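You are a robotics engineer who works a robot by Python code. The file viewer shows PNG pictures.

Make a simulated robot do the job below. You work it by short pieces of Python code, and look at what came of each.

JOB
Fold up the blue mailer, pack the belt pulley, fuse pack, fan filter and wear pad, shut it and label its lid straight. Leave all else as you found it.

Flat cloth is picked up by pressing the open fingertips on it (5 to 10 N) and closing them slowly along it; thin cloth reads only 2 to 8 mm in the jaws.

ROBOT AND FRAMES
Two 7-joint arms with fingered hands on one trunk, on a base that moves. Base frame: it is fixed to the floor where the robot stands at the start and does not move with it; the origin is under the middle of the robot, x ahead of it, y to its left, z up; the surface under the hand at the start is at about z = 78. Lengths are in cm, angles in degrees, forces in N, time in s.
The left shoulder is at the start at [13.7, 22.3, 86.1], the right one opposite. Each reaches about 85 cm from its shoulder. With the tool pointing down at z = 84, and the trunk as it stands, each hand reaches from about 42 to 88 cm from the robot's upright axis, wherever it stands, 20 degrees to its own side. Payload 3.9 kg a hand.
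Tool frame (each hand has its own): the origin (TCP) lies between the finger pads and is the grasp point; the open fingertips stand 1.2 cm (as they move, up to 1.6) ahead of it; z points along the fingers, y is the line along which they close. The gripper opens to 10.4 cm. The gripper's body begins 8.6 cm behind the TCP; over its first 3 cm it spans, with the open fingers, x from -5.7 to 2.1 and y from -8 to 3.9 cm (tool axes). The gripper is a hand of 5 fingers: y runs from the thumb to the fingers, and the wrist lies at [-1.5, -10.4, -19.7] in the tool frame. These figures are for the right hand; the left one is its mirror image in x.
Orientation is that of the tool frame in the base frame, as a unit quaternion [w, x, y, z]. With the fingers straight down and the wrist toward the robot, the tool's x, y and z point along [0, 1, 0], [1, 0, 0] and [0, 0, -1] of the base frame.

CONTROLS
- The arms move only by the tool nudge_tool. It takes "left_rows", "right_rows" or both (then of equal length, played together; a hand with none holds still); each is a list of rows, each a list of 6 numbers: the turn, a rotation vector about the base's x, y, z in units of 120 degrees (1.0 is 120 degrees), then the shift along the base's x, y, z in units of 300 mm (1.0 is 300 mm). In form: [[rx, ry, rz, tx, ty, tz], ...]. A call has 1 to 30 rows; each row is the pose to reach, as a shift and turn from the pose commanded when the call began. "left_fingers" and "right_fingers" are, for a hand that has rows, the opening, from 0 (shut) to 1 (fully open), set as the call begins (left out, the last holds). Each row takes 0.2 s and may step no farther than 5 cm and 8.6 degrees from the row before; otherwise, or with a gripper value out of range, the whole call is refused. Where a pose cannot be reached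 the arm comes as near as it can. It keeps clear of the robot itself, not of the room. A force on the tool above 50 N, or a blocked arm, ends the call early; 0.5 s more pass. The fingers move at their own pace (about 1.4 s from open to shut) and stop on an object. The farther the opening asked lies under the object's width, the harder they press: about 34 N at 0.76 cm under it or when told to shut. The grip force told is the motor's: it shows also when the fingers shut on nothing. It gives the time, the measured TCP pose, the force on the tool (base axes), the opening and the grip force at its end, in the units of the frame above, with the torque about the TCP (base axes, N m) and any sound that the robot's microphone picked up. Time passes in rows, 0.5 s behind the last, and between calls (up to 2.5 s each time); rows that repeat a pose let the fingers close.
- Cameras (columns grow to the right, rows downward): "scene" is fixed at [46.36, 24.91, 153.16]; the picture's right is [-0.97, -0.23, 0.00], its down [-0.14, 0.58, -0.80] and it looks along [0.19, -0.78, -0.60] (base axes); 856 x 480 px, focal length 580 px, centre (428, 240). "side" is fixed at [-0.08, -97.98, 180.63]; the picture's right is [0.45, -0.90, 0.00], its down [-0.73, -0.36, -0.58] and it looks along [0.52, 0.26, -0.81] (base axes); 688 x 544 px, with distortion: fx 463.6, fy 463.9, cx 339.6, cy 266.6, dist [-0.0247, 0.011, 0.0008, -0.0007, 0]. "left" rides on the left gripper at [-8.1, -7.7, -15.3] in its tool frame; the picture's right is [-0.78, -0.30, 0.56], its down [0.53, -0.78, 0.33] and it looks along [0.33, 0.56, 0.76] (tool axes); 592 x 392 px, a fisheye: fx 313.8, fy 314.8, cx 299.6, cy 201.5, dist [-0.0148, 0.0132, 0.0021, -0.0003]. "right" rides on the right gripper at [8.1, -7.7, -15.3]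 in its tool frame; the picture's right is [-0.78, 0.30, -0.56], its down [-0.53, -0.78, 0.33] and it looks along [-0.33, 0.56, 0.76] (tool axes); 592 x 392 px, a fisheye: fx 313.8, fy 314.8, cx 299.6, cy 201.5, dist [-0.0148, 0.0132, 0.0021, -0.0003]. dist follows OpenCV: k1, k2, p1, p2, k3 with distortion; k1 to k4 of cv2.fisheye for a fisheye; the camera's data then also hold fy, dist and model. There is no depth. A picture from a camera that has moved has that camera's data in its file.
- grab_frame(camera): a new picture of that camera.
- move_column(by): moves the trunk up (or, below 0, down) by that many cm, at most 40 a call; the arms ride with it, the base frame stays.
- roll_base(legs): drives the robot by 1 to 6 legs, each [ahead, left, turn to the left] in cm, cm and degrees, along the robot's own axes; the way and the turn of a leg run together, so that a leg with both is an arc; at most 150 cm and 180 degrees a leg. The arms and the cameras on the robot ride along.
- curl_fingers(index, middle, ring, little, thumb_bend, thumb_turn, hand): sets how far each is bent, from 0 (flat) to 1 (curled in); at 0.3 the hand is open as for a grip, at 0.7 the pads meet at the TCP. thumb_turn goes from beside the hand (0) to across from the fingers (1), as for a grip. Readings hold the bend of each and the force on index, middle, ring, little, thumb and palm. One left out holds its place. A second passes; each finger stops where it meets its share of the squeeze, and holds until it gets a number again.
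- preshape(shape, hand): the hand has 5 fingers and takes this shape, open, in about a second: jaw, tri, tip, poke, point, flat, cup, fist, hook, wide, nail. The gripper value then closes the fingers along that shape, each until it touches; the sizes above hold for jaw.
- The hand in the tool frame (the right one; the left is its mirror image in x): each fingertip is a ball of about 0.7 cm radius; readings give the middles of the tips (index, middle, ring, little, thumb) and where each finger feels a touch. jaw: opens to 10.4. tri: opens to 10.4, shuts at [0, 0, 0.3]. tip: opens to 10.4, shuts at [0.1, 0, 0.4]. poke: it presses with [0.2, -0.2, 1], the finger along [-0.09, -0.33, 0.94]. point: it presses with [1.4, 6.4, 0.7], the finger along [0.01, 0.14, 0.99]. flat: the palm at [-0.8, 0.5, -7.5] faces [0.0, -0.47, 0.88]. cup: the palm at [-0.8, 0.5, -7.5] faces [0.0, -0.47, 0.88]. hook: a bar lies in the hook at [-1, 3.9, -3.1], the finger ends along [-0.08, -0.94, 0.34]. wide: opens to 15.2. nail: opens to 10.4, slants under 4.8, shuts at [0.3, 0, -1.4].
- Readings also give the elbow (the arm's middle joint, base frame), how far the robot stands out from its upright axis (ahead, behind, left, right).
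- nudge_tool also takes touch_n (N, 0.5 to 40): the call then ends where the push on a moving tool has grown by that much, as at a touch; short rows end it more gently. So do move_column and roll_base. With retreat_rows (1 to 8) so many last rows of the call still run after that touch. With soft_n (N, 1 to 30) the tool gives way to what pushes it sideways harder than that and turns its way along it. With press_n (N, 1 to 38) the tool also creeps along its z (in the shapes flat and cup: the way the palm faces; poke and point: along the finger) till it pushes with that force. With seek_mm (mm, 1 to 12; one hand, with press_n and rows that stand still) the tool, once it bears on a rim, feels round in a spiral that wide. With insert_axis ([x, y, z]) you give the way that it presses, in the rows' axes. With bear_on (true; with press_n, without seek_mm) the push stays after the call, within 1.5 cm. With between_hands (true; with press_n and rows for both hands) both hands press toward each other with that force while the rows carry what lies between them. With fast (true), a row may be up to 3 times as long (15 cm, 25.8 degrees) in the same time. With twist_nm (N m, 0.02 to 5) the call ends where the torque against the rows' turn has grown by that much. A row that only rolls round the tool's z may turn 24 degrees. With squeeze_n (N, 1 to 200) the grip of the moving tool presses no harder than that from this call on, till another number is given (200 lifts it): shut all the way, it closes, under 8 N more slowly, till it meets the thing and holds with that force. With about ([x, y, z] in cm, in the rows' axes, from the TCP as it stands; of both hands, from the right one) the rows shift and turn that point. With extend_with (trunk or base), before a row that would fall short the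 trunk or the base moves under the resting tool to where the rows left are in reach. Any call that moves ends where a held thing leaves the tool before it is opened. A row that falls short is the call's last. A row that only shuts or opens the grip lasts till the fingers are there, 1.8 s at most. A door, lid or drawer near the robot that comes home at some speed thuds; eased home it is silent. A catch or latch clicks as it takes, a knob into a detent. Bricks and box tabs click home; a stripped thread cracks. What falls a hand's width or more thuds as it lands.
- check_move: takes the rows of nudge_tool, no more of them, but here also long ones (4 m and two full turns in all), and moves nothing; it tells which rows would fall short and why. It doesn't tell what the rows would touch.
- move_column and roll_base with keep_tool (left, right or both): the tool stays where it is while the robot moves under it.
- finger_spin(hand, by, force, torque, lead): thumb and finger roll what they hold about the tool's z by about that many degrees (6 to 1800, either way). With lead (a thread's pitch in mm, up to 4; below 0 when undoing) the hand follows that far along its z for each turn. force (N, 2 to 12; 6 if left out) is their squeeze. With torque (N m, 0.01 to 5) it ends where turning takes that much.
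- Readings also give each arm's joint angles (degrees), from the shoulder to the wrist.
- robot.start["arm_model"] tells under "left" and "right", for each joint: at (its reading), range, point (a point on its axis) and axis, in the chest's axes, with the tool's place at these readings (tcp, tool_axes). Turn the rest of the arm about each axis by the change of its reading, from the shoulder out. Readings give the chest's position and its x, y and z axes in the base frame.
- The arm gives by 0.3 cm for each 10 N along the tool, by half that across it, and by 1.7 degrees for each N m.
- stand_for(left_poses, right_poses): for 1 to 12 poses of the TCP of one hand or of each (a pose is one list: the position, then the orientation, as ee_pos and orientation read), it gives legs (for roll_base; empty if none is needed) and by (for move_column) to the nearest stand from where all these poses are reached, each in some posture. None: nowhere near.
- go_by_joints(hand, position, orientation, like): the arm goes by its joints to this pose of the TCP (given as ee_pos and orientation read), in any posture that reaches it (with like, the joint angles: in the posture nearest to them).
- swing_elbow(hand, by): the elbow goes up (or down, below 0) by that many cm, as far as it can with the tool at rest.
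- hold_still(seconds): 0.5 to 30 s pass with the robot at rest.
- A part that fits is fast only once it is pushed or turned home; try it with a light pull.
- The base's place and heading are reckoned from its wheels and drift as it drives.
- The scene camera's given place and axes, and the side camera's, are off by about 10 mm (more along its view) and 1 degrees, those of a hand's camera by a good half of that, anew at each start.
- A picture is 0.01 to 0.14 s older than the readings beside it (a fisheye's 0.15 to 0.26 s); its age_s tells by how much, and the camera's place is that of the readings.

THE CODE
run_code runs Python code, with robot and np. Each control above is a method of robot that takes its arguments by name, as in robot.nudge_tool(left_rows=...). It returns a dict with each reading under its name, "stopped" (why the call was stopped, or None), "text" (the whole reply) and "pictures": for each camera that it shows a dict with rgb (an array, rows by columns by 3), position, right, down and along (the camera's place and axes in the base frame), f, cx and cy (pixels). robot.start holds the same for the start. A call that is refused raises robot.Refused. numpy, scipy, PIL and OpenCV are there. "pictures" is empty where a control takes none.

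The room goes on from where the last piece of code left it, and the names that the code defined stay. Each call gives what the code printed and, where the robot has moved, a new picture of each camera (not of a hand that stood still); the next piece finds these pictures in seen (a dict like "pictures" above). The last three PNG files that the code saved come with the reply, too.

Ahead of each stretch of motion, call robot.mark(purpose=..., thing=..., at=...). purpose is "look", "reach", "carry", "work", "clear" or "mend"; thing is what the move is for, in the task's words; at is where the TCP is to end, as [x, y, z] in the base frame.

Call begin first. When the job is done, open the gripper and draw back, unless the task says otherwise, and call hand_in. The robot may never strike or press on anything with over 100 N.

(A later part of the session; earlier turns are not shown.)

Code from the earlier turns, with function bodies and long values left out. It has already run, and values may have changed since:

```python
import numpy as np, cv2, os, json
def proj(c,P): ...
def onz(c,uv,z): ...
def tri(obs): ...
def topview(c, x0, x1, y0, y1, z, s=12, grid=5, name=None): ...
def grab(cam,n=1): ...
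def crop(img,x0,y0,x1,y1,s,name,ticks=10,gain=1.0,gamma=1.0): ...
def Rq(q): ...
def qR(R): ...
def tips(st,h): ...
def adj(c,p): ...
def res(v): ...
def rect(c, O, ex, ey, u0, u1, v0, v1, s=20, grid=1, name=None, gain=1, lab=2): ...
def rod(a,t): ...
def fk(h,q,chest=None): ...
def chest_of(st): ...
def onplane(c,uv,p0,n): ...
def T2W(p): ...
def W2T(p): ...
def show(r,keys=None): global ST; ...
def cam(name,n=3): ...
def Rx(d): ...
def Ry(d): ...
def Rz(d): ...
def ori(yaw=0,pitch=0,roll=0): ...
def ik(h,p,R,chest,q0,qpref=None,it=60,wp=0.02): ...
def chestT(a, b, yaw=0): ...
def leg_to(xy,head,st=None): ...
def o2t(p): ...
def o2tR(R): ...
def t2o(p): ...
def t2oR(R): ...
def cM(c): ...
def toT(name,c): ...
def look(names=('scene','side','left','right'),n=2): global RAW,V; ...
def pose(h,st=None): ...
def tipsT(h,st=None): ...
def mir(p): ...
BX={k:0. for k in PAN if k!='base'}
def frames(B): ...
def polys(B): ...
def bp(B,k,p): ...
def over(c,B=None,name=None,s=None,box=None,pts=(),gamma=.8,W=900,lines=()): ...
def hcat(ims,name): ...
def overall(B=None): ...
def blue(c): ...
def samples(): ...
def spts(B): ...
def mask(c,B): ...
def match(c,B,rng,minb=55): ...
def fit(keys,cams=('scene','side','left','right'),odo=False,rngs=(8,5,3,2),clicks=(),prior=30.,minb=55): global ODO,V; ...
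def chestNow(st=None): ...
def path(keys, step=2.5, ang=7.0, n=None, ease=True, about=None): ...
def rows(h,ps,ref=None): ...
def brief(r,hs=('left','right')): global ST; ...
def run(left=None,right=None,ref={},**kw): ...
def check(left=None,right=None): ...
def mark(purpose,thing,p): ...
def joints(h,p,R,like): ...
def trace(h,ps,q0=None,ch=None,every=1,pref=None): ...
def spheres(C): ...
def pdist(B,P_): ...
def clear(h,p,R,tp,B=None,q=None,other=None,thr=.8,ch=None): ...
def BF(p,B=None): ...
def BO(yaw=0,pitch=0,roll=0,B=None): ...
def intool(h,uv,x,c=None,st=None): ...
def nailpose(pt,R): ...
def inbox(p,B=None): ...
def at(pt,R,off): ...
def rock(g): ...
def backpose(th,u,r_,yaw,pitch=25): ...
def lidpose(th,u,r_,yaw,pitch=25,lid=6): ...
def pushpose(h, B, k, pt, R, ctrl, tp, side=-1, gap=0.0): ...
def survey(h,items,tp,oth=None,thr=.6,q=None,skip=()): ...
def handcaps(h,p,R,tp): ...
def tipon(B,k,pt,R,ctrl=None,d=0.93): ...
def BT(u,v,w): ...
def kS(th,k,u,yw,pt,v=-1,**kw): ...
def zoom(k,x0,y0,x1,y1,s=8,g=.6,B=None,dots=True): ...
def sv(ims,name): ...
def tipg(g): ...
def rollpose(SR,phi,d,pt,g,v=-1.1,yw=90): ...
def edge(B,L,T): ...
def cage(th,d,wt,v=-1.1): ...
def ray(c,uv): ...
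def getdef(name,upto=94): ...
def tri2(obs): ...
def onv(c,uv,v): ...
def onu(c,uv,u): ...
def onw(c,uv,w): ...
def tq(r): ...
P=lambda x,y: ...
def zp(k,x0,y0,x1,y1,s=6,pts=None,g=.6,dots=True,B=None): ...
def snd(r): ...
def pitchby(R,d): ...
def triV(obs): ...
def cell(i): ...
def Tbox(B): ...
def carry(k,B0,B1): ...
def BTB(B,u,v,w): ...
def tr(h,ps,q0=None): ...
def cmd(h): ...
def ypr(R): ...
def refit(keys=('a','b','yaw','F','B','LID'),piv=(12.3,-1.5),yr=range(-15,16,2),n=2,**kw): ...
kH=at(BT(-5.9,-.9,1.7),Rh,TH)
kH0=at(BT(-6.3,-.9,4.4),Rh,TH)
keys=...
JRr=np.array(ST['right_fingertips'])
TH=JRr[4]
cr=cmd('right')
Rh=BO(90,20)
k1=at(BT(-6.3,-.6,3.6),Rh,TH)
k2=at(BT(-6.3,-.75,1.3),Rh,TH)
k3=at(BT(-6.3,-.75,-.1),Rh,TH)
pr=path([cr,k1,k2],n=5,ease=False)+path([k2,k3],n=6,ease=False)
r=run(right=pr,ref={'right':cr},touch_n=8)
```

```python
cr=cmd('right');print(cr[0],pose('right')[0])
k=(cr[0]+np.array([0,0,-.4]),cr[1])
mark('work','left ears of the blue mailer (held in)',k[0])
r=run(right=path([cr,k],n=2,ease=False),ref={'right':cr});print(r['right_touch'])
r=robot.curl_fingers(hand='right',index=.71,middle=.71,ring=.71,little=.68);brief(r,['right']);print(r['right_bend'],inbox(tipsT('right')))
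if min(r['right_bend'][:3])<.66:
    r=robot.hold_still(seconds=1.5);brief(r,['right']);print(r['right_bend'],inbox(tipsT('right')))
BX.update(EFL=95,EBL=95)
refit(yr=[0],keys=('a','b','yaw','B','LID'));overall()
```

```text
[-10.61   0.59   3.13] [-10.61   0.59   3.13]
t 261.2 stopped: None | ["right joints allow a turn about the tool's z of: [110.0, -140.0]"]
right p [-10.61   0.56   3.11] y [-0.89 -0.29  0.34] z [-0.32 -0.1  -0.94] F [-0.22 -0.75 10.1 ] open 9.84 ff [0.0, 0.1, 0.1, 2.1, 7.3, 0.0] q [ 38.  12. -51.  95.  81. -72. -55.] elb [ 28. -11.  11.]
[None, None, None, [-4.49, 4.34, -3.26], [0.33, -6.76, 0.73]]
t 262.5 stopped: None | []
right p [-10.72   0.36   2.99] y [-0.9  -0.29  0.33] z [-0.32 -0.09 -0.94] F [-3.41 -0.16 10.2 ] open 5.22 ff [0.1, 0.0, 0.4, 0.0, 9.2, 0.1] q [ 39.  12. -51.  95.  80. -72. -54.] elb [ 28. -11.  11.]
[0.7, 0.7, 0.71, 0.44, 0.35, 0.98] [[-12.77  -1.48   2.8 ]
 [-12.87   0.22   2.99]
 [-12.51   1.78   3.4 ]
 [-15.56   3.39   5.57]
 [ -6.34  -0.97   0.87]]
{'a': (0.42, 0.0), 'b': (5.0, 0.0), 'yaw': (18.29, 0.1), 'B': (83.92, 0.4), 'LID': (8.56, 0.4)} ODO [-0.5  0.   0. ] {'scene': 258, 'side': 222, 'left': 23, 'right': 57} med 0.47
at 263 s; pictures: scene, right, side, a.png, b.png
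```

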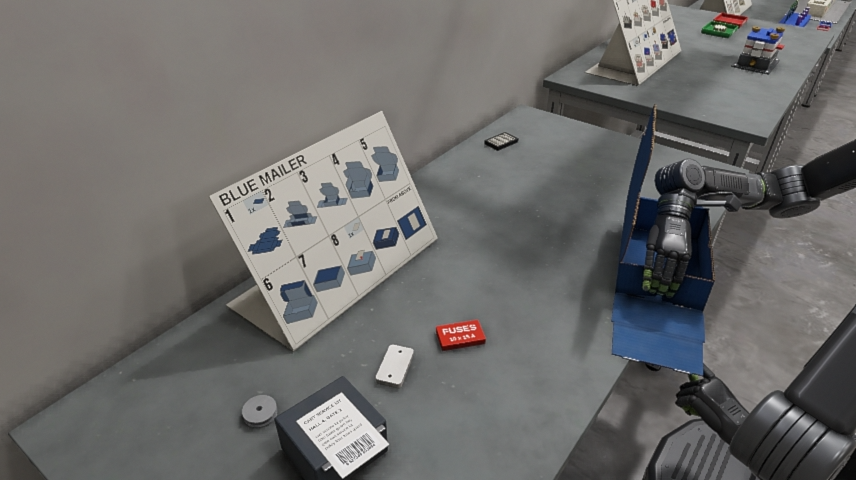

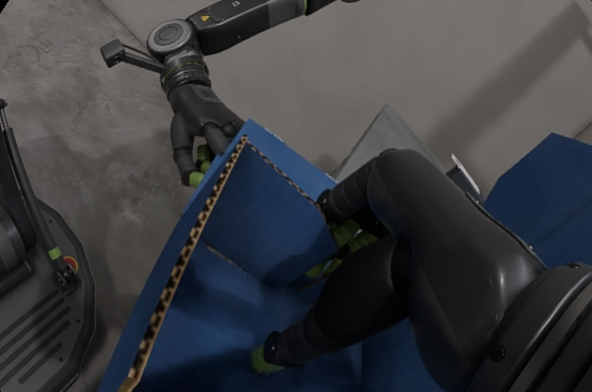

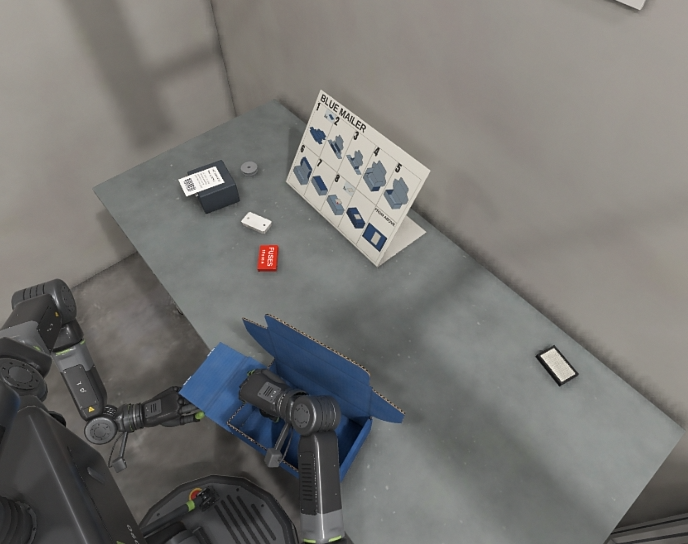

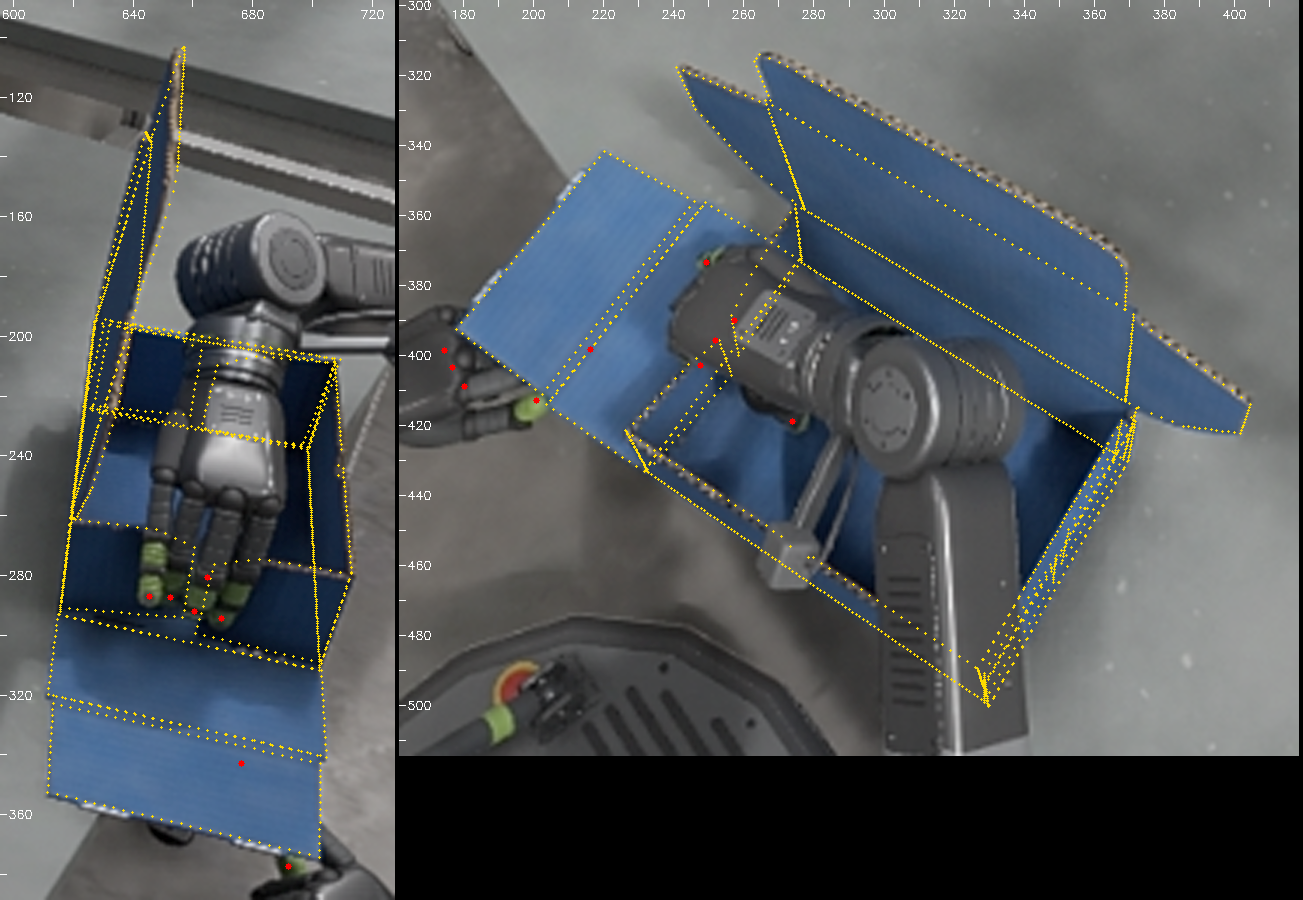

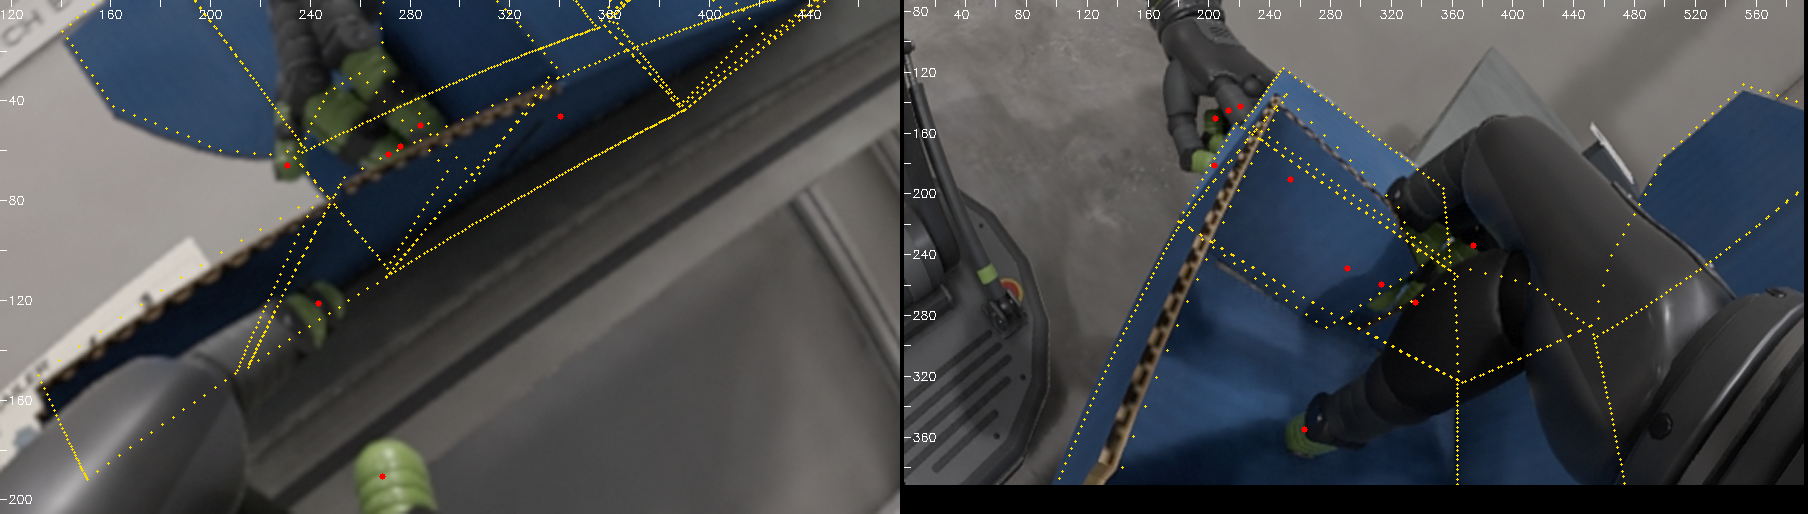

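```python
IDXL=np.array(ST['left_fingertips']);ITL=IDXL[0];print(IDXL)
cl=cmd('left');print(ypr(cl[1]),inbox(cl[0]+cl[1]@ITL))
def kL(th,v,yw,pt,r_=7.0,ctrl=None,d=.9):
    B_=dict(BX,SL=th);return tipon(B_,'SL',(-12.55-r_,v),BO(yw,pt),ITL if ctrl is None else ctrl,d=d),B_
K=[kL(*a) for a in[(0,-3.6,-42,50),(14,-3.5,-45,49),(30,-3.1,-53,46),(47,-2.4,-64,43),(63,-1.8,-76,41)]]
othR=handcaps('right',*pose('right'),ST['right_fingertips'])
q=survey('left',[(B_['SL'],k,B_) for k,B_ in K],IDXL,oth=othR,thr=1.0)
print(clear('right',*pose('right'),ST['right_fingertips'],K[-1][1],thr=1.))
pl=path([cl]+[k for k,_ in K],step=1.0,ang=3.5,about=ITL);print(len(pl))
print(robot.check_move(left_rows=rows('left',pl,cl))['text'][:200])
```

```text
[[-1.26  9.83 -2.61]
 [ 0.98 -0.67 -5.66]
 [ 2.38 -0.89 -6.3 ]
 [ 3.67 -0.94 -6.7 ]
 [-1.66  3.08 -2.68]]
[-22.7  45.7  -1.7] [-20.98  -3.67  -1.36]
0 [  22.   58. -109.  103.  -96.  -77.  137.] 0.0 elb [-49. -25.  18.] wr [-30. -27.  -5.] {'f0/SL': 0.1, 'f0/TL': 0.3, 'f0/IL': 0.3}
14 [  20.   63. -103.  108.  -99.  -70.  138.] 0.0 elb [-51. -26.  20.] wr [-31. -27.  -3.] {'f0/SL': 0.2, 'f0/TL': 0.4, 'f0/IL': 0.6}
30 [  23.   70. -101.  112. -104.  -58.  143.] 0.0 elb [-53. -26.  24.] wr [-34. -24.   0.] {'f0/SL': 0.2, 'f0/TL': 0.5, 'f0/IL': 0.8}
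47 [  32.   76. -102.  114. -114.  -45.  156.] 0.0 elb [-54. -26.  27.] wr [-37. -19.   3.] {'f0/SL': 0.1, 'f0/TL': 0.5, 'f0/IL': 1.0}
63 [  62.   75. -124.  112. -128.  -40.  171.] 0.2 elb [-54. -23.  30.] wr [-39. -14.   6.] {'f0/SL': 0.1, 'f0/TL': 0.5, 'f3/table': 0.7, 'f0/other': 0.7}
{'th/base': -0.1, 'f0/EFL': 0.3, 'f1/EFL': 0.7, 'f2/EBL': 0.1, 'f1/EBL': 0.6, 'f3/SL': -0.5, 'f0/SL': 0.3, 'f2/SL': 0.8, 'f1/SL': 0.3, 'f3/TL': 0.4, 'f3/IL': 0.9, 'th/table': 0.0}
14
every row is in reach
left fingertips at the last pose, as now bent (base frame): [[20.3, -61.2, 84.1], [20.9, -51.1, 79.6], [22.2, -50.3, 79.9], [23.4, -49.8, 80.2], [19.0, -56.3, 79.8]]
at 263 s; pictures: scene, side
```

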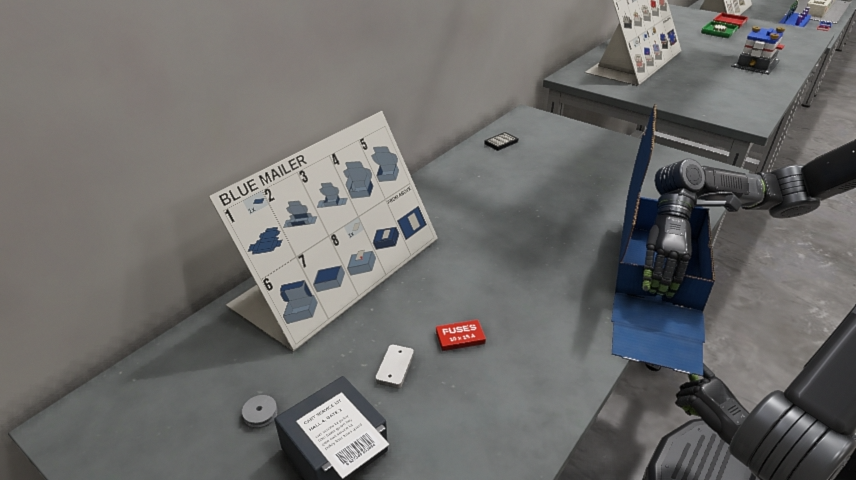

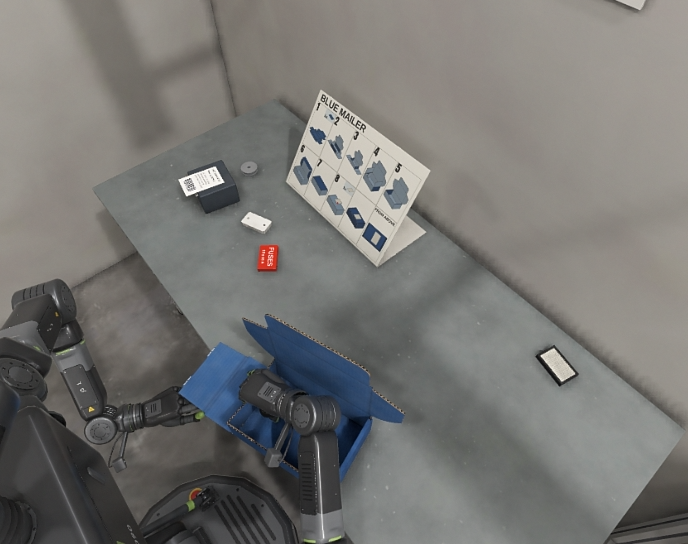

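```python
def tipgL(g): return np.array([1.1,0.7+5.2*g,0.4])
def jawL(g): return np.array([[-.6,.7+5.2*g,.35],[1.1,.7+5.2*g,.4],[2.75,.8+5.2*g,0],[4.25,1+4.7*g,-1.2-.7*g],[0,-.8-5.2*g,.3]])
def rollL(SL,phi,d,pt,g,v=-.4,yw=-90):
    B_=dict(BX,SL=SL,TL=phi/2,IL=phi/2);k=tipon(B_,'IL',(-21.1-d,v),BO(yw,pt),tipgL(g),d=.85)
    th=k[0]+k[1]@np.array([0,-0.8-5.2*g,.3]);R,t=frames(B_)['SL'];q=R.T@(th-t)
    return k,B_,(round(-q[0]-12.55,2),round(-q[2]-.95,2))
def seq(p1=(50,49,46,43,41),y1=(-42,-45,-53,-64,-76),pc=42):
    S=[kL(th,v,yw,pt)[0] for th,v,yw,pt in zip((0,14,30,47,63),(-3.6,-3.5,-3.1,-2.4,-1.8),y1,p1)]
    S+=[kL(68,-2,-86,pc-2,13)[0],rollL(72,20,4.3,pc,1.)[0],rollL(72,62,4.5,pc+2,.58)[0],rollL(72,97,4.5,pc+1,.58)[0]]
    for u,w,pt,g in[(-8.15,9.6,39,.58),(-7.8,8.3,31,.43),(-8,6.15,17,.43),(-9.7,4.5,6,.23),(-11.2,3.8,0,.05)]: S.append(at(BT(u,-.4,w),BO(-90,pt),tipgL(g)))
    return S
for kw in [dict(),dict(p1=(50,46,40,33,28),pc=36),dict(p1=(50,46,40,33,28),y1=(-42,-44,-50,-58,-66),pc=42)]:
    S=seq(**kw);ps=path([cl]+S,n=30,ease=False)
    print(kw,robot.check_move(left_rows=rows('left',ps,cl))['text'].split('left fingertips')[0])
    e,Q=tr('left',path([cl]+S,n=60,ease=False));print(e);print(Q[::6].round())
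S=seq()
for q0 in([41,37,-45,110,72,-86,-39],[41,60,-80,110,50,40,0]):
    for i in(4,6,8,10,13):
        q,e,er,pts=ik('left',*S[i],chestNow(),q0);print(i,q.round(),round(e,1),pts[3].round(),pts[5].round())
```

```text
{} left hand would fall short: row 10, 11, 12, 13, 14, 15, 16, 17, 18, 19, 20, 21, 22 (row 10: joint 3, 7 at its end (1 is at the shoulder); short by 0.7 cm and 1.0 degrees; another posture of the arm reaches the last pose; with extend_with the robot looks for a place from which the rows are in reach)

12.854267391318178
[[  27.   58. -115.  105.  -93.  -78.  137.]
 [  21.   69. -100.  112. -103.  -61.  141.]
 [  32.   76. -100.  114. -117.  -43.  158.]
 [  75.   75. -137.  113. -128.  -41.  171.]
 [ 105.   86. -146.  119. -158.  -35.  171.]
 [ 113.   89. -146.  126. -163.  -29.  171.]
 [ 115.   73. -146.  127. -135.  -32.  171.]
 [ 103.   60. -146.  123. -116.  -31.  171.]
 [ 100.   60. -136.  127.  -99.   -7.  165.]
 [ 114.   46. -146.  129.  -20.   -8.  100.]]
{'p1': (50, 46, 40, 33, 28), 'pc': 36} left hand would fall short: row 10, 11, 12, 13, 14, 15, 16, 17, 18, 19, 20, 21, 22 (row 10: joint 7 at its end (1 is at the shoulder); short by 1.1 cm and 4.0 degrees; another posture of the arm reaches the last pose; with extend_with the robot looks for a place from which the rows are in reach)

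7.813895273836968
[[  27.   58. -115.  104.  -93.  -78.  137.]
 [  20.   71.  -99.  116.  -98.  -57.  137.]
 [  25.   82.  -92.  123. -104.  -34.  146.]
 [  76.   83. -130.  123. -131.  -18.  171.]
 [  78.   92. -118.  124. -163.  -24.  171.]
 [ -52.  142.  -16.  125. -108.  -64.  171.]
 [ -54.  140.   -5.  127. -104.  -56.  171.]
 [ -64.  137.   10.  125.  -99.  -47.  169.]
 [ -64.  137.   19.  127.  -88.  -29.  163.]
 [ -62.  139.   26.  129.  -50.  -12.  132.]]
{'p1': (50, 46, 40, 33, 28), 'y1': (-42, -44, -50, -58, -66), 'pc': 42} left hand would fall short: row 10, 11, 12, 13, 14, 15, 16, 17, 18, 19, 20, 21, 22 (row 10: joint 7 at its end (1 is at the shoulder); short by 0.4 cm and 2.0 degrees; another posture of the arm reaches the last pose; with extend_with the robot looks for a place from which the rows are in reach)

12.554786698236189
[[  27.   58. -115.  104.  -93.  -78.  137.]
 [  19.   71.  -99.  117.  -96.  -58.  134.]
 [  22.   82.  -89.  127.  -93.  -33.  136.]
 [  37.   86.  -92.  125. -127.  -20.  171.]
 [ 104.   85. -146.  119. -155.  -35.  171.]
 [ 111.   89. -146.  125. -163.  -30.  171.]
 [ 117.   75. -146.  128. -138.  -31.  171.]
 [ 103.   61. -146.  123. -117.  -32.  171.]
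 [ 100.   60. -137.  127. -100.   -8.  167.]
 [ 114.   46. -146.  129.  -22.   -8.  101.]]
4 [-29.  33.   7. 112. 114. -50. -92.] 0.0 [-41. -43.  12.] [-39. -14.   6.]
6 [-19.  44.  10. 122. 117. -58. -74.] 0.0 [-46. -37.  14.] [-39.  -8.  17.]
8 [ -8.  43.  -8. 122. 108. -48. -69.] 0.0 [-45. -33.  12.] [-32.  -6.  15.]
10 [  6.  47. -22. 126.  86. -46. -44.] 0.0 [-46. -28.  13.] [-28.  -4.  19.]
13 [ 30.  46. -43. 128.  63. -72. -12.] 0.0 [-45. -18.  16.] [-21.  -2.  24.]
4 [ 29.  78. -87. 112.  39.  34.   3.] 0.0 [-54. -26.  28.] [-39. -14.   6.]
6 [ 52.  86. -90. 122.   7.  32.  46.] 0.0 [-55. -27.  33.] [-39.  -8.  17.]
8 [ 56.  74. -94. 122.  15.  22.  38.] 0.0 [-54. -22.  29.] [-32.  -6.  15.]
10 [  83.   66. -117.  126.   22.    5.   40.] 0.0 [-52. -16.  33.] [-28.  -4.  19.]
13 [ 77.  57. -98. 128.  66. -42.   4.] 0.0 [-49. -12.  30.] [-21.  -2.  24.]
at 263 s; pictures: scene, side
```

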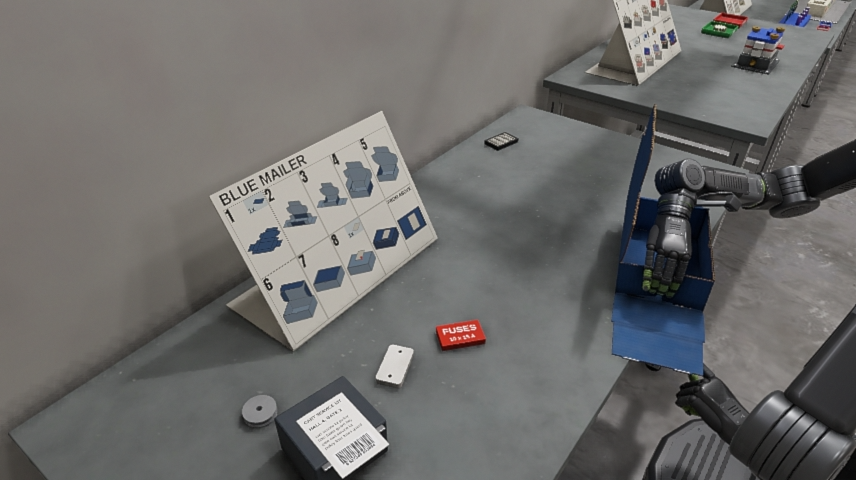

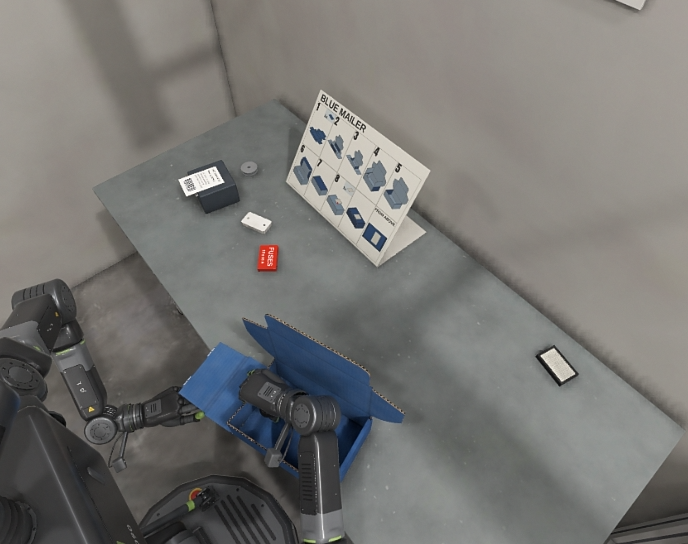

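```python
def seq2(y1=(-41,-40,-39,-39,-42),p1=(49,44,35,26,19),mid=((42,-55,17),(66,-80,20)),pc=30):
    S=[kL(th,v,yw,pt) for th,v,yw,pt in zip((0,14,30,47,63),(-3.6,-3.6,-3.5,-3.3,-3),y1,p1)]
    S+=[kL(mid[0][0],-2.6,mid[0][1],mid[0][2]),kL(mid[1][0],-2,mid[1][1],mid[1][2],12.5)]
    S+=[rollL(72,20,4.3,pc-4,1.)[:2],rollL(72,62,4.5,pc,.58)[:2],rollL(72,97,4.5,pc+2,.58)[:2]]
    for u,w,pt,g in[(-8.15,9.6,pc+2,.58),(-7.8,8.3,27,.43),(-8,6.15,17,.43),(-9.7,4.5,6,.23),(-11.2,3.8,0,.05)]: S.append((at(BT(u,-.4,w),BO(-90,pt),tipgL(g)),BX))
    return S
for kw in [dict(),dict(y1=(-41,-36,-32,-32,-38)),dict(pc=38),dict(y1=(-41,-42,-44,-47,-54),mid=((42,-66,17),(66,-84,20)))]:
    S=[k for k,_ in seq2(**kw)];ps=path([cl]+S,n=30,ease=False)
    print(kw,robot.check_move(left_rows=rows('left',ps,cl))['text'].split('left fingertips')[0])
    e,Q=tr('left',path([cl]+S,n=72,ease=False));print(e);print(Q[::6].round())
S2=seq2();q=survey('left',[(B_['SL'],k,B_) for k,B_ in S2[:7]],IDXL,thr=.8)
```

```text
{} left hand would fall short: row 7 (row 7: joint 4 at its end (1 is at the shoulder); short by 1.0 cm and 3.0 degrees; another posture of the arm reaches the last pose; with extend_with the robot looks for a place from which the rows are in reach)

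3.1572207936081944
[[  27.   58. -115.  105.  -92.  -78.  136.]
 [  13.   67.  -97.  120.  -87.  -66.  125.]
 [   9.   74.  -88.  138.  -65.  -58.  105.]
 [  13.   82.  -81.  143.  -43.  -45.   92.]
 [  15.   90.  -75.  137.  -52.  -21.  103.]
 [ -15.  101.  -36.  134. -114.  -10.  169.]
 [ -43.  138.  -22.  131. -105.  -47.  171.]
 [ -43.  146.  -18.  131. -104.  -54.  171.]
 [ -47.  143.   -6.  131. -100.  -47.  171.]
 [ -58.  136.    8.  128.  -98.  -39.  170.]
 [ -63.  135.   22.  128.  -84.  -23.  160.]
 [ -62.  140.   26.  129.  -45.  -12.  129.]]
{'y1': (-41, -36, -32, -32, -38)} left hand would fall short: row 7, 8 (row 7: joint 4 at its end (1 is at the shoulder); short by 1.1 cm and 4.0 degrees; another posture of the arm reaches the last pose; with extend_with the robot looks for a place from which the rows are in reach)

3.7157607982088843
[[  27.   58. -115.  105.  -92.  -78.  136.]
 [  10.   63.  -95.  120.  -84.  -71.  121.]
 [   5.   68.  -86.  139.  -63.  -67.  101.]
 [   9.   77.  -79.  143.  -43.  -54.   89.]
 [  12.   88.  -74.  139.  -47.  -28.   98.]
 [  21.   95.  -72.  135.  -83.   -7.  136.]
 [ -42.  133.  -22.  131. -105.  -43.  171.]
 [ -43.  146.  -20.  131. -104.  -54.  171.]
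 [ -46.  145.   -8.  131. -101.  -49.  171.]
 [ -57.  136.    7.  128.  -99.  -40.  171.]
 [ -63.  136.   21.  128.  -85.  -24.  161.]
 [ -62.  140.   26.  129.  -47.  -12.  130.]]
{'pc': 38} left hand would fall short: row 7 (row 7: joint 4 at its end (1 is at the shoulder); short by 0.8 cm and 4.0 degrees; another posture of the arm reaches the last pose; with extend_with the robot looks for a place from which the rows are in reach)

3.149772903847811
[[  27.   58. -115.  105.  -92.  -78.  136.]
 [  13.   67.  -97.  121.  -86.  -65.  124.]
 [  10.   75.  -87.  140.  -62.  -58.  103.]
 [  14.   83.  -81.  143.  -44.  -41.   93.]
 [  17.   92.  -74.  137.  -56.  -17.  107.]
 [ -36.  116.  -22.  133. -105.  -26.  166.]
 [ -46.  140.  -21.  129. -106.  -54.  171.]
 [ -51.  143.  -13.  127. -106.  -60.  171.]
 [ -56.  138.    0.  127. -103.  -52.  171.]
 [ -65.  140.   11.  124.  -97.  -50.  167.]
 [ -63.  136.   21.  128.  -85.  -24.  161.]
 [ -62.  140.   26.  129.  -47.  -12.  130.]]
{'y1': (-41, -42, -44, -47, -54), 'mid': ((42, -66, 17), (66, -84, 20))} every row is in reach

0.9964427735797385
[[  27.   58. -115.  105.  -92.  -78.  136.]
 [  15.   68.  -97.  119.  -90.  -63.  128.]
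 [  13.   79.  -88.  135.  -71.  -48.  112.]
 [  18.   86.  -80.  142.  -44.  -32.   93.]
 [  20.   90.  -75.  133.  -64.   -9.  114.]
 [ -45.  124.  -18.  130. -104.  -34.  166.]
 [ -45.  144.  -23.  129. -105.  -53.  171.]
 [ -43.  146.  -17.  131. -104.  -54.  171.]
 [ -47.  143.   -5.  131. -100.  -46.  171.]
 [ -59.  136.    9.  128.  -98.  -39.  170.]
 [ -63.  135.   22.  128.  -83.  -22.  159.]
 [ -62.  140.   26.  129.  -44.  -11.  128.]]
0 [  22.   58. -109.  104.  -94.  -77.  135.] 0.0 elb [-49. -25.  18.] wr [-30. -28.  -5.] {'f0/SL': 0.1, 'f0/TL': 0.3, 'f0/IL': 0.3}
14 [  17.   63. -102.  114.  -91.  -70.  129.] 0.0 elb [-51. -27.  20.] wr [-29. -28.  -1.] {'f0/SL': 0.2, 'f0/TL': 0.3, 'f0/IL': 0.5}
30 [ 14.  70. -97. 127. -80. -63. 118.] 0.0 elb [-53. -28.  23.] wr [-29. -28.   5.] {'f0/SL': 0.1, 'f0/TL': 0.3, 'f0/IL': 0.5}
47 [ 14.  74. -92. 139. -63. -59. 104.] 0.0 elb [-54. -29.  26.] wr [-27. -27.  11.] {'f0/SL': 0.2, 'f0/TL': 0.4, 'f0/IL': 0.6}
63 [ 18.  78. -88. 143. -44. -55.  91.] 3.2 elb [-54. -28.  28.] wr [-28. -24.  14.] {'f0/SL': 0.1, 'f0/TL': 0.5, 'f0/IL': 0.8}
42 [ 21.  88. -84. 139. -47. -29.  98.] 0.0 elb [-56. -29.  33.] wr [-33. -21.  15.] {'f0/SL': 0.2, 'f0/TL': 0.3, 'f0/IL': 0.4}
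66 [ 53.  96. -91. 131. -35.  15.  88.] 0.0 elb [-56. -32.  37.] wr [-40. -12.  20.] {'f0/IL': 0.1}
at 263 s; pictures: scene, side
```

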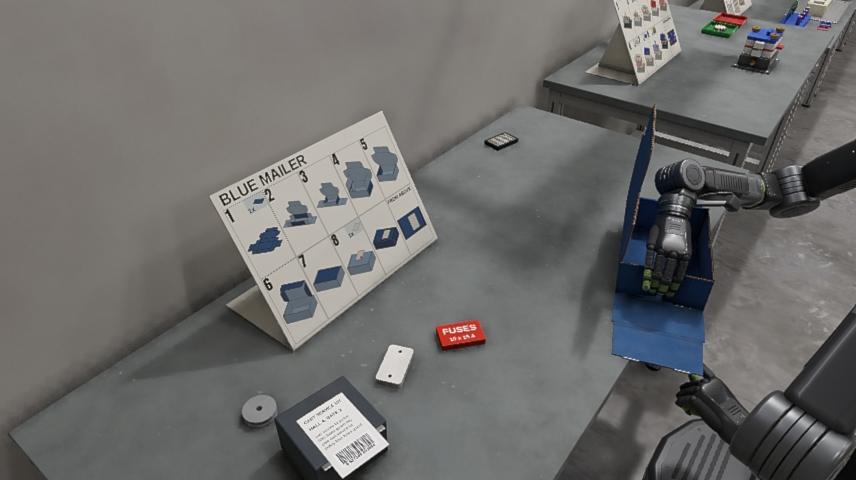

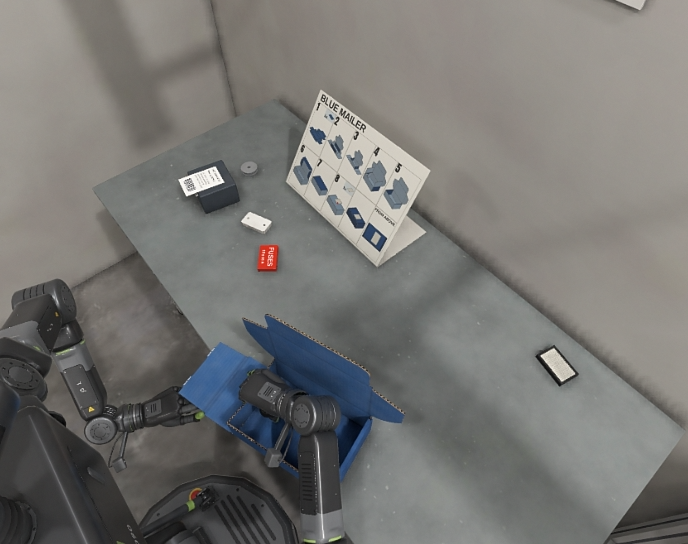

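```python
K=[kL(*a) for a in[(0,-3.6,-41,49),(14,-3.6,-42,44),(30,-3.5,-45,35),(47,-3.3,-49,27),(63,-3,-56,21)]]
pl=path([cl]+[k for k,_ in K],step=1.0,ang=3.5,about=ITL);print(len(pl))
t=robot.check_move(left_rows=rows('left',pl,cl))['text'];print(t[:120])
if t.startswith('every row'):
    mark('work','left side wall of the blue mailer',pl[-1][0])
    r=run(left=pl,ref={'left':cl});brief(r,['right']);snd(r)
    print(inbox(tipsT('left'))[0],r.get('left_touch'),r['right_bend'],inbox(tipsT('right')))
    BX.update(SL=62)
    refit(yr=[0],keys=('a','b','yaw','B','LID','SL'));overall()
```

```text
13
every row is in reach
left fingertips at the last pose, as now bent (base frame): [[19.1, -61.1, 84.1], [15.7, -50.5, 83
t 266.4 stopped: None | ["left joints allow a turn about the tool's z of: [220.0, -20.0]"]
left p [-20.41  -8.89   0.09] y [0.57 0.74 0.35] z [ 0.21  0.28 -0.93] F [-0.38 -0.38 -1.7 ] open 4.8 ff [2.0, 0.0, 0.0, 0.0, 0.0, 0.0] q [  53.   86. -118.  140.  -54.  -33.  102.] elb [-55. -28.  33.]
t 266.4 stopped: None | ["left joints allow a turn about the tool's z of: [220.0, -20.0]"]
right p [-10.6    0.43   2.89] y [-0.9  -0.29  0.33] z [-0.32 -0.09 -0.94] F [-0.54  0.75  8.  ] open 5.58 ff [0.1, 0.0, 0.2, 0.0, 8.0, 0.1] q [ 38.  12. -51.  95.  80. -72. -54.] elb [ 28. -11.  11.]
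[]
[-17.11  -2.85   5.38] [[-1.18, 9.76, -2.38], None, None, None, None] [0.71, 0.71, 0.71, 0.47, 0.28, 0.97] [[-12.39  -1.46   2.75]
 [-12.42   0.29   2.83]
 [-12.26   1.85   3.22]
 [-14.92   3.22   5.12]
 [ -5.62  -0.82   0.73]]
{'a': (1.35, 0.0), 'b': (5.33, 0.0), 'yaw': (20.1, 0.1), 'B': (83.21, 0.4), 'LID': (9.69, 0.5), 'SL': (55.92, 0.3)} ODO [-0.5  0.   0. ] {'scene': 178, 'side': 237, 'left': 47, 'right': 67} med 0.52
at 267 s; pictures: scene, right, left, side, a.png, b.png
```

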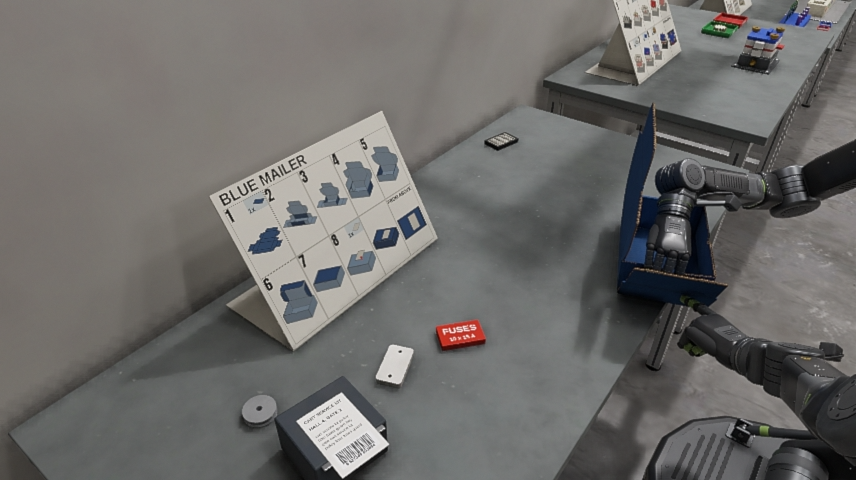

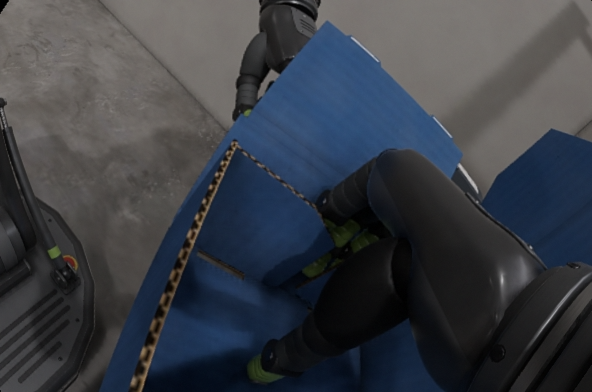

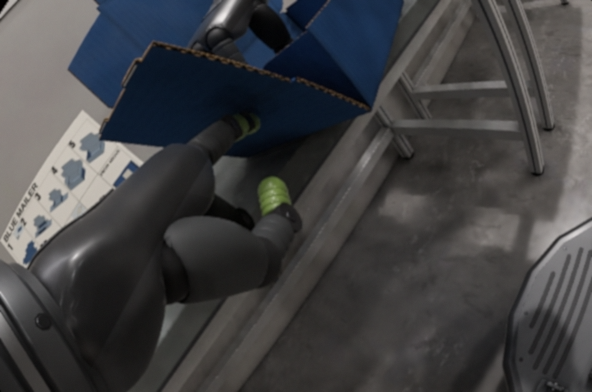

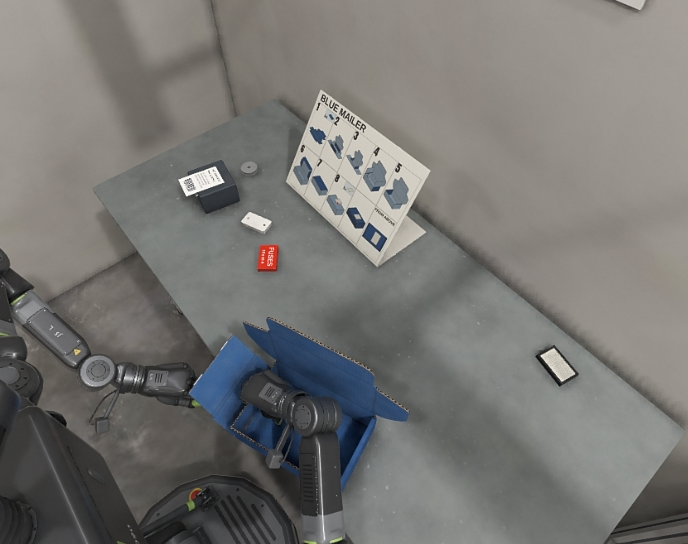

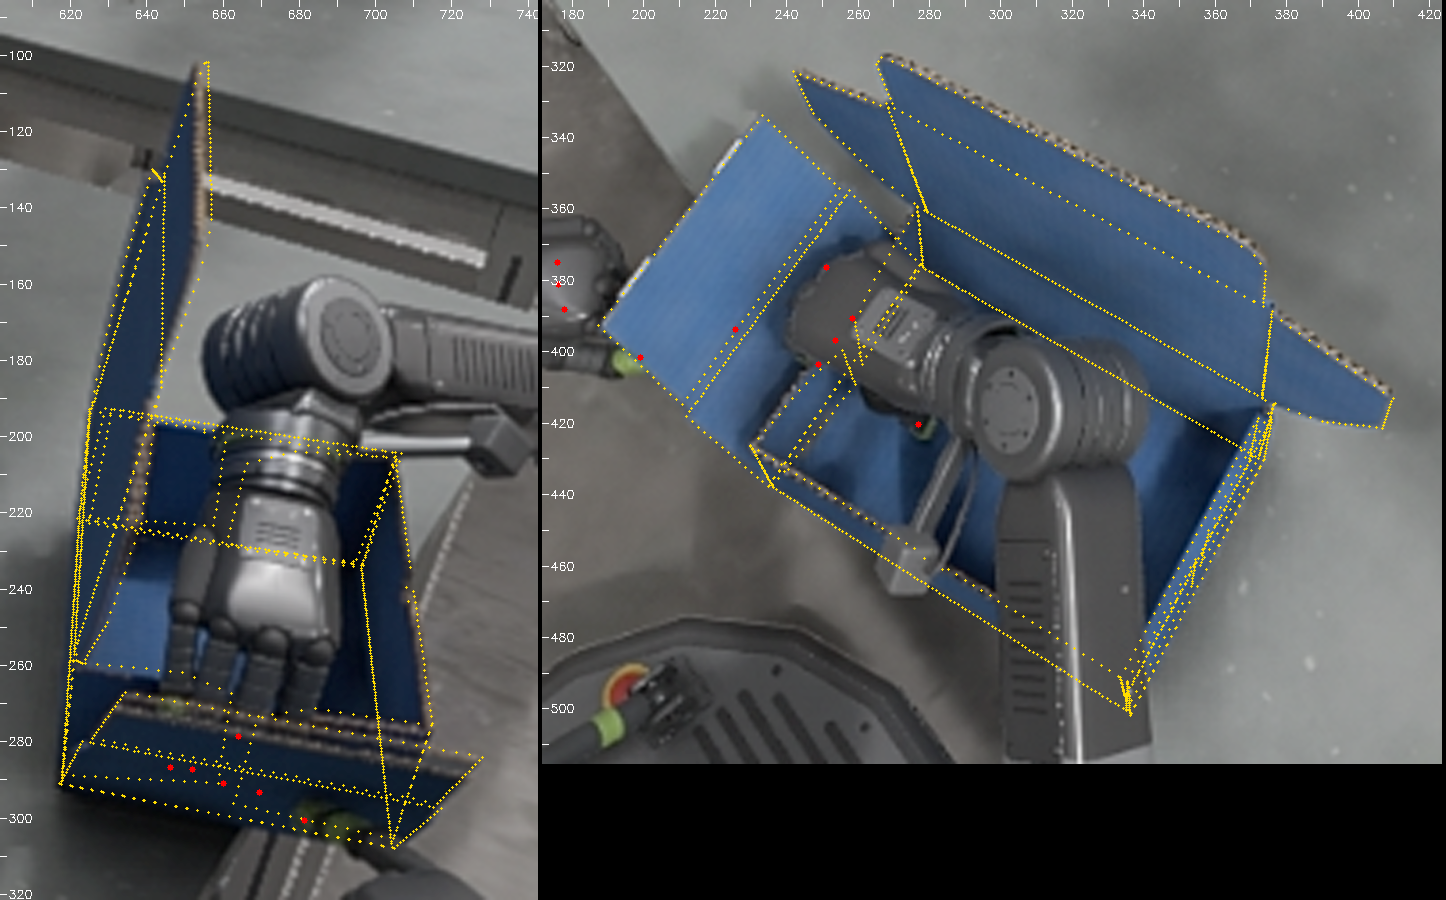

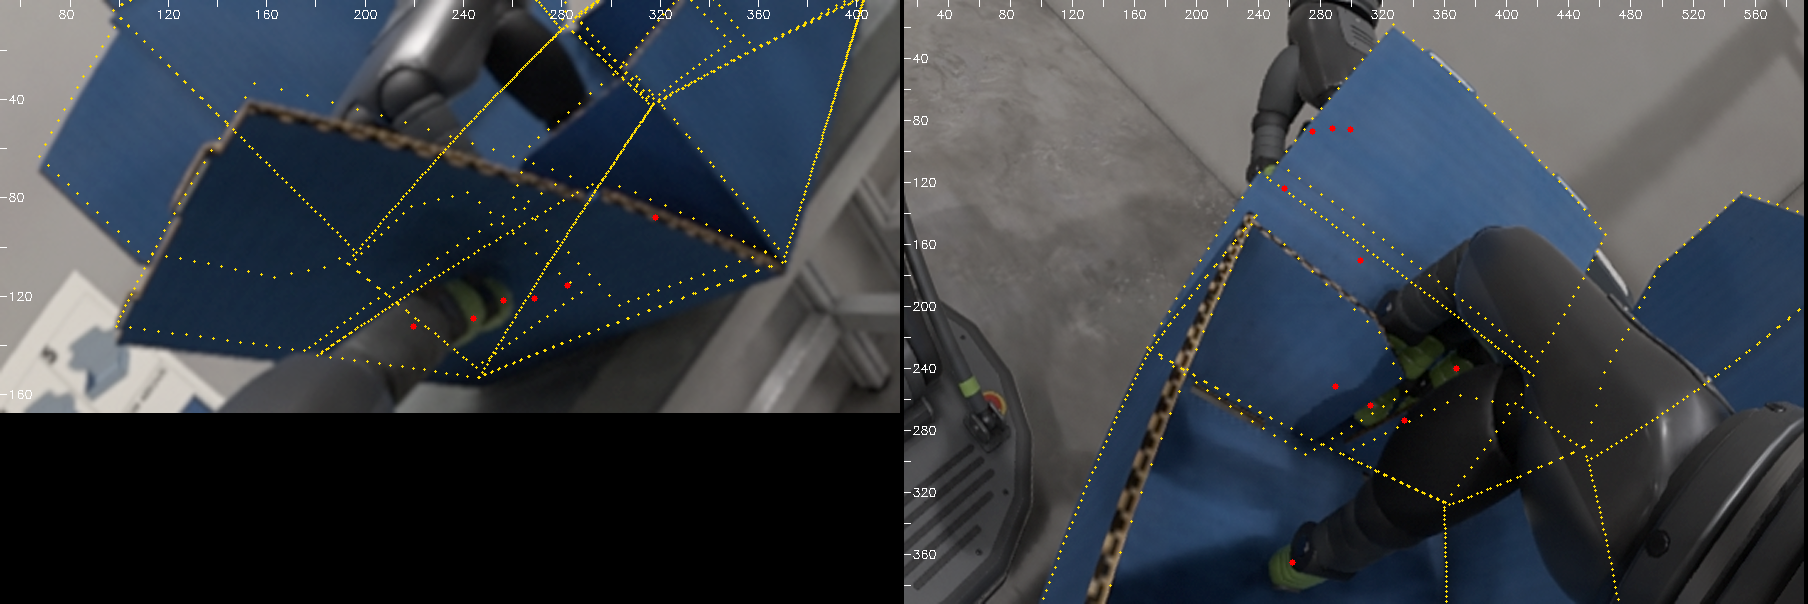

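```python
look(n=3)
fit(['a','b','yaw','B','LID','SL','TL','roll','w','tilt'])
print(inbox(tipsT('left'))[0],inbox(tipsT('right')))
tp=np.vstack([tipsT('left'),tipsT('right')])
sv([zp('side',170,300,420,520,6,tp)],'d1.png');sv([zp('left',60,0,440,190,4,tp)],'d2.png')
```

```text
{'a': (1.25, 0.0), 'b': (5.39, 0.0), 'yaw': (20.45, 0.1), 'B': (83.94, 0.4), 'LID': (9.36, 0.5), 'SL': (55.72, 1.2), 'TL': (0.7, 2.4), 'roll': (-0.06, 0.2), 'w': (-0.28, 0.0), 'tilt': (-0.72, 0.3)} ODO [-0.5  0.   0. ] {'scene': 204, 'side': 243, 'left': 75, 'right': 60} med 0.37
[-18.12  -2.29   5.38] [[-13.36  -1.07   2.75]
 [-13.32   0.68   2.83]
 [-13.1    2.24   3.22]
 [-15.71   3.7    5.12]
 [ -6.56  -0.69   0.73]]
at 267 s; pictures: d1.png, d2.png
```

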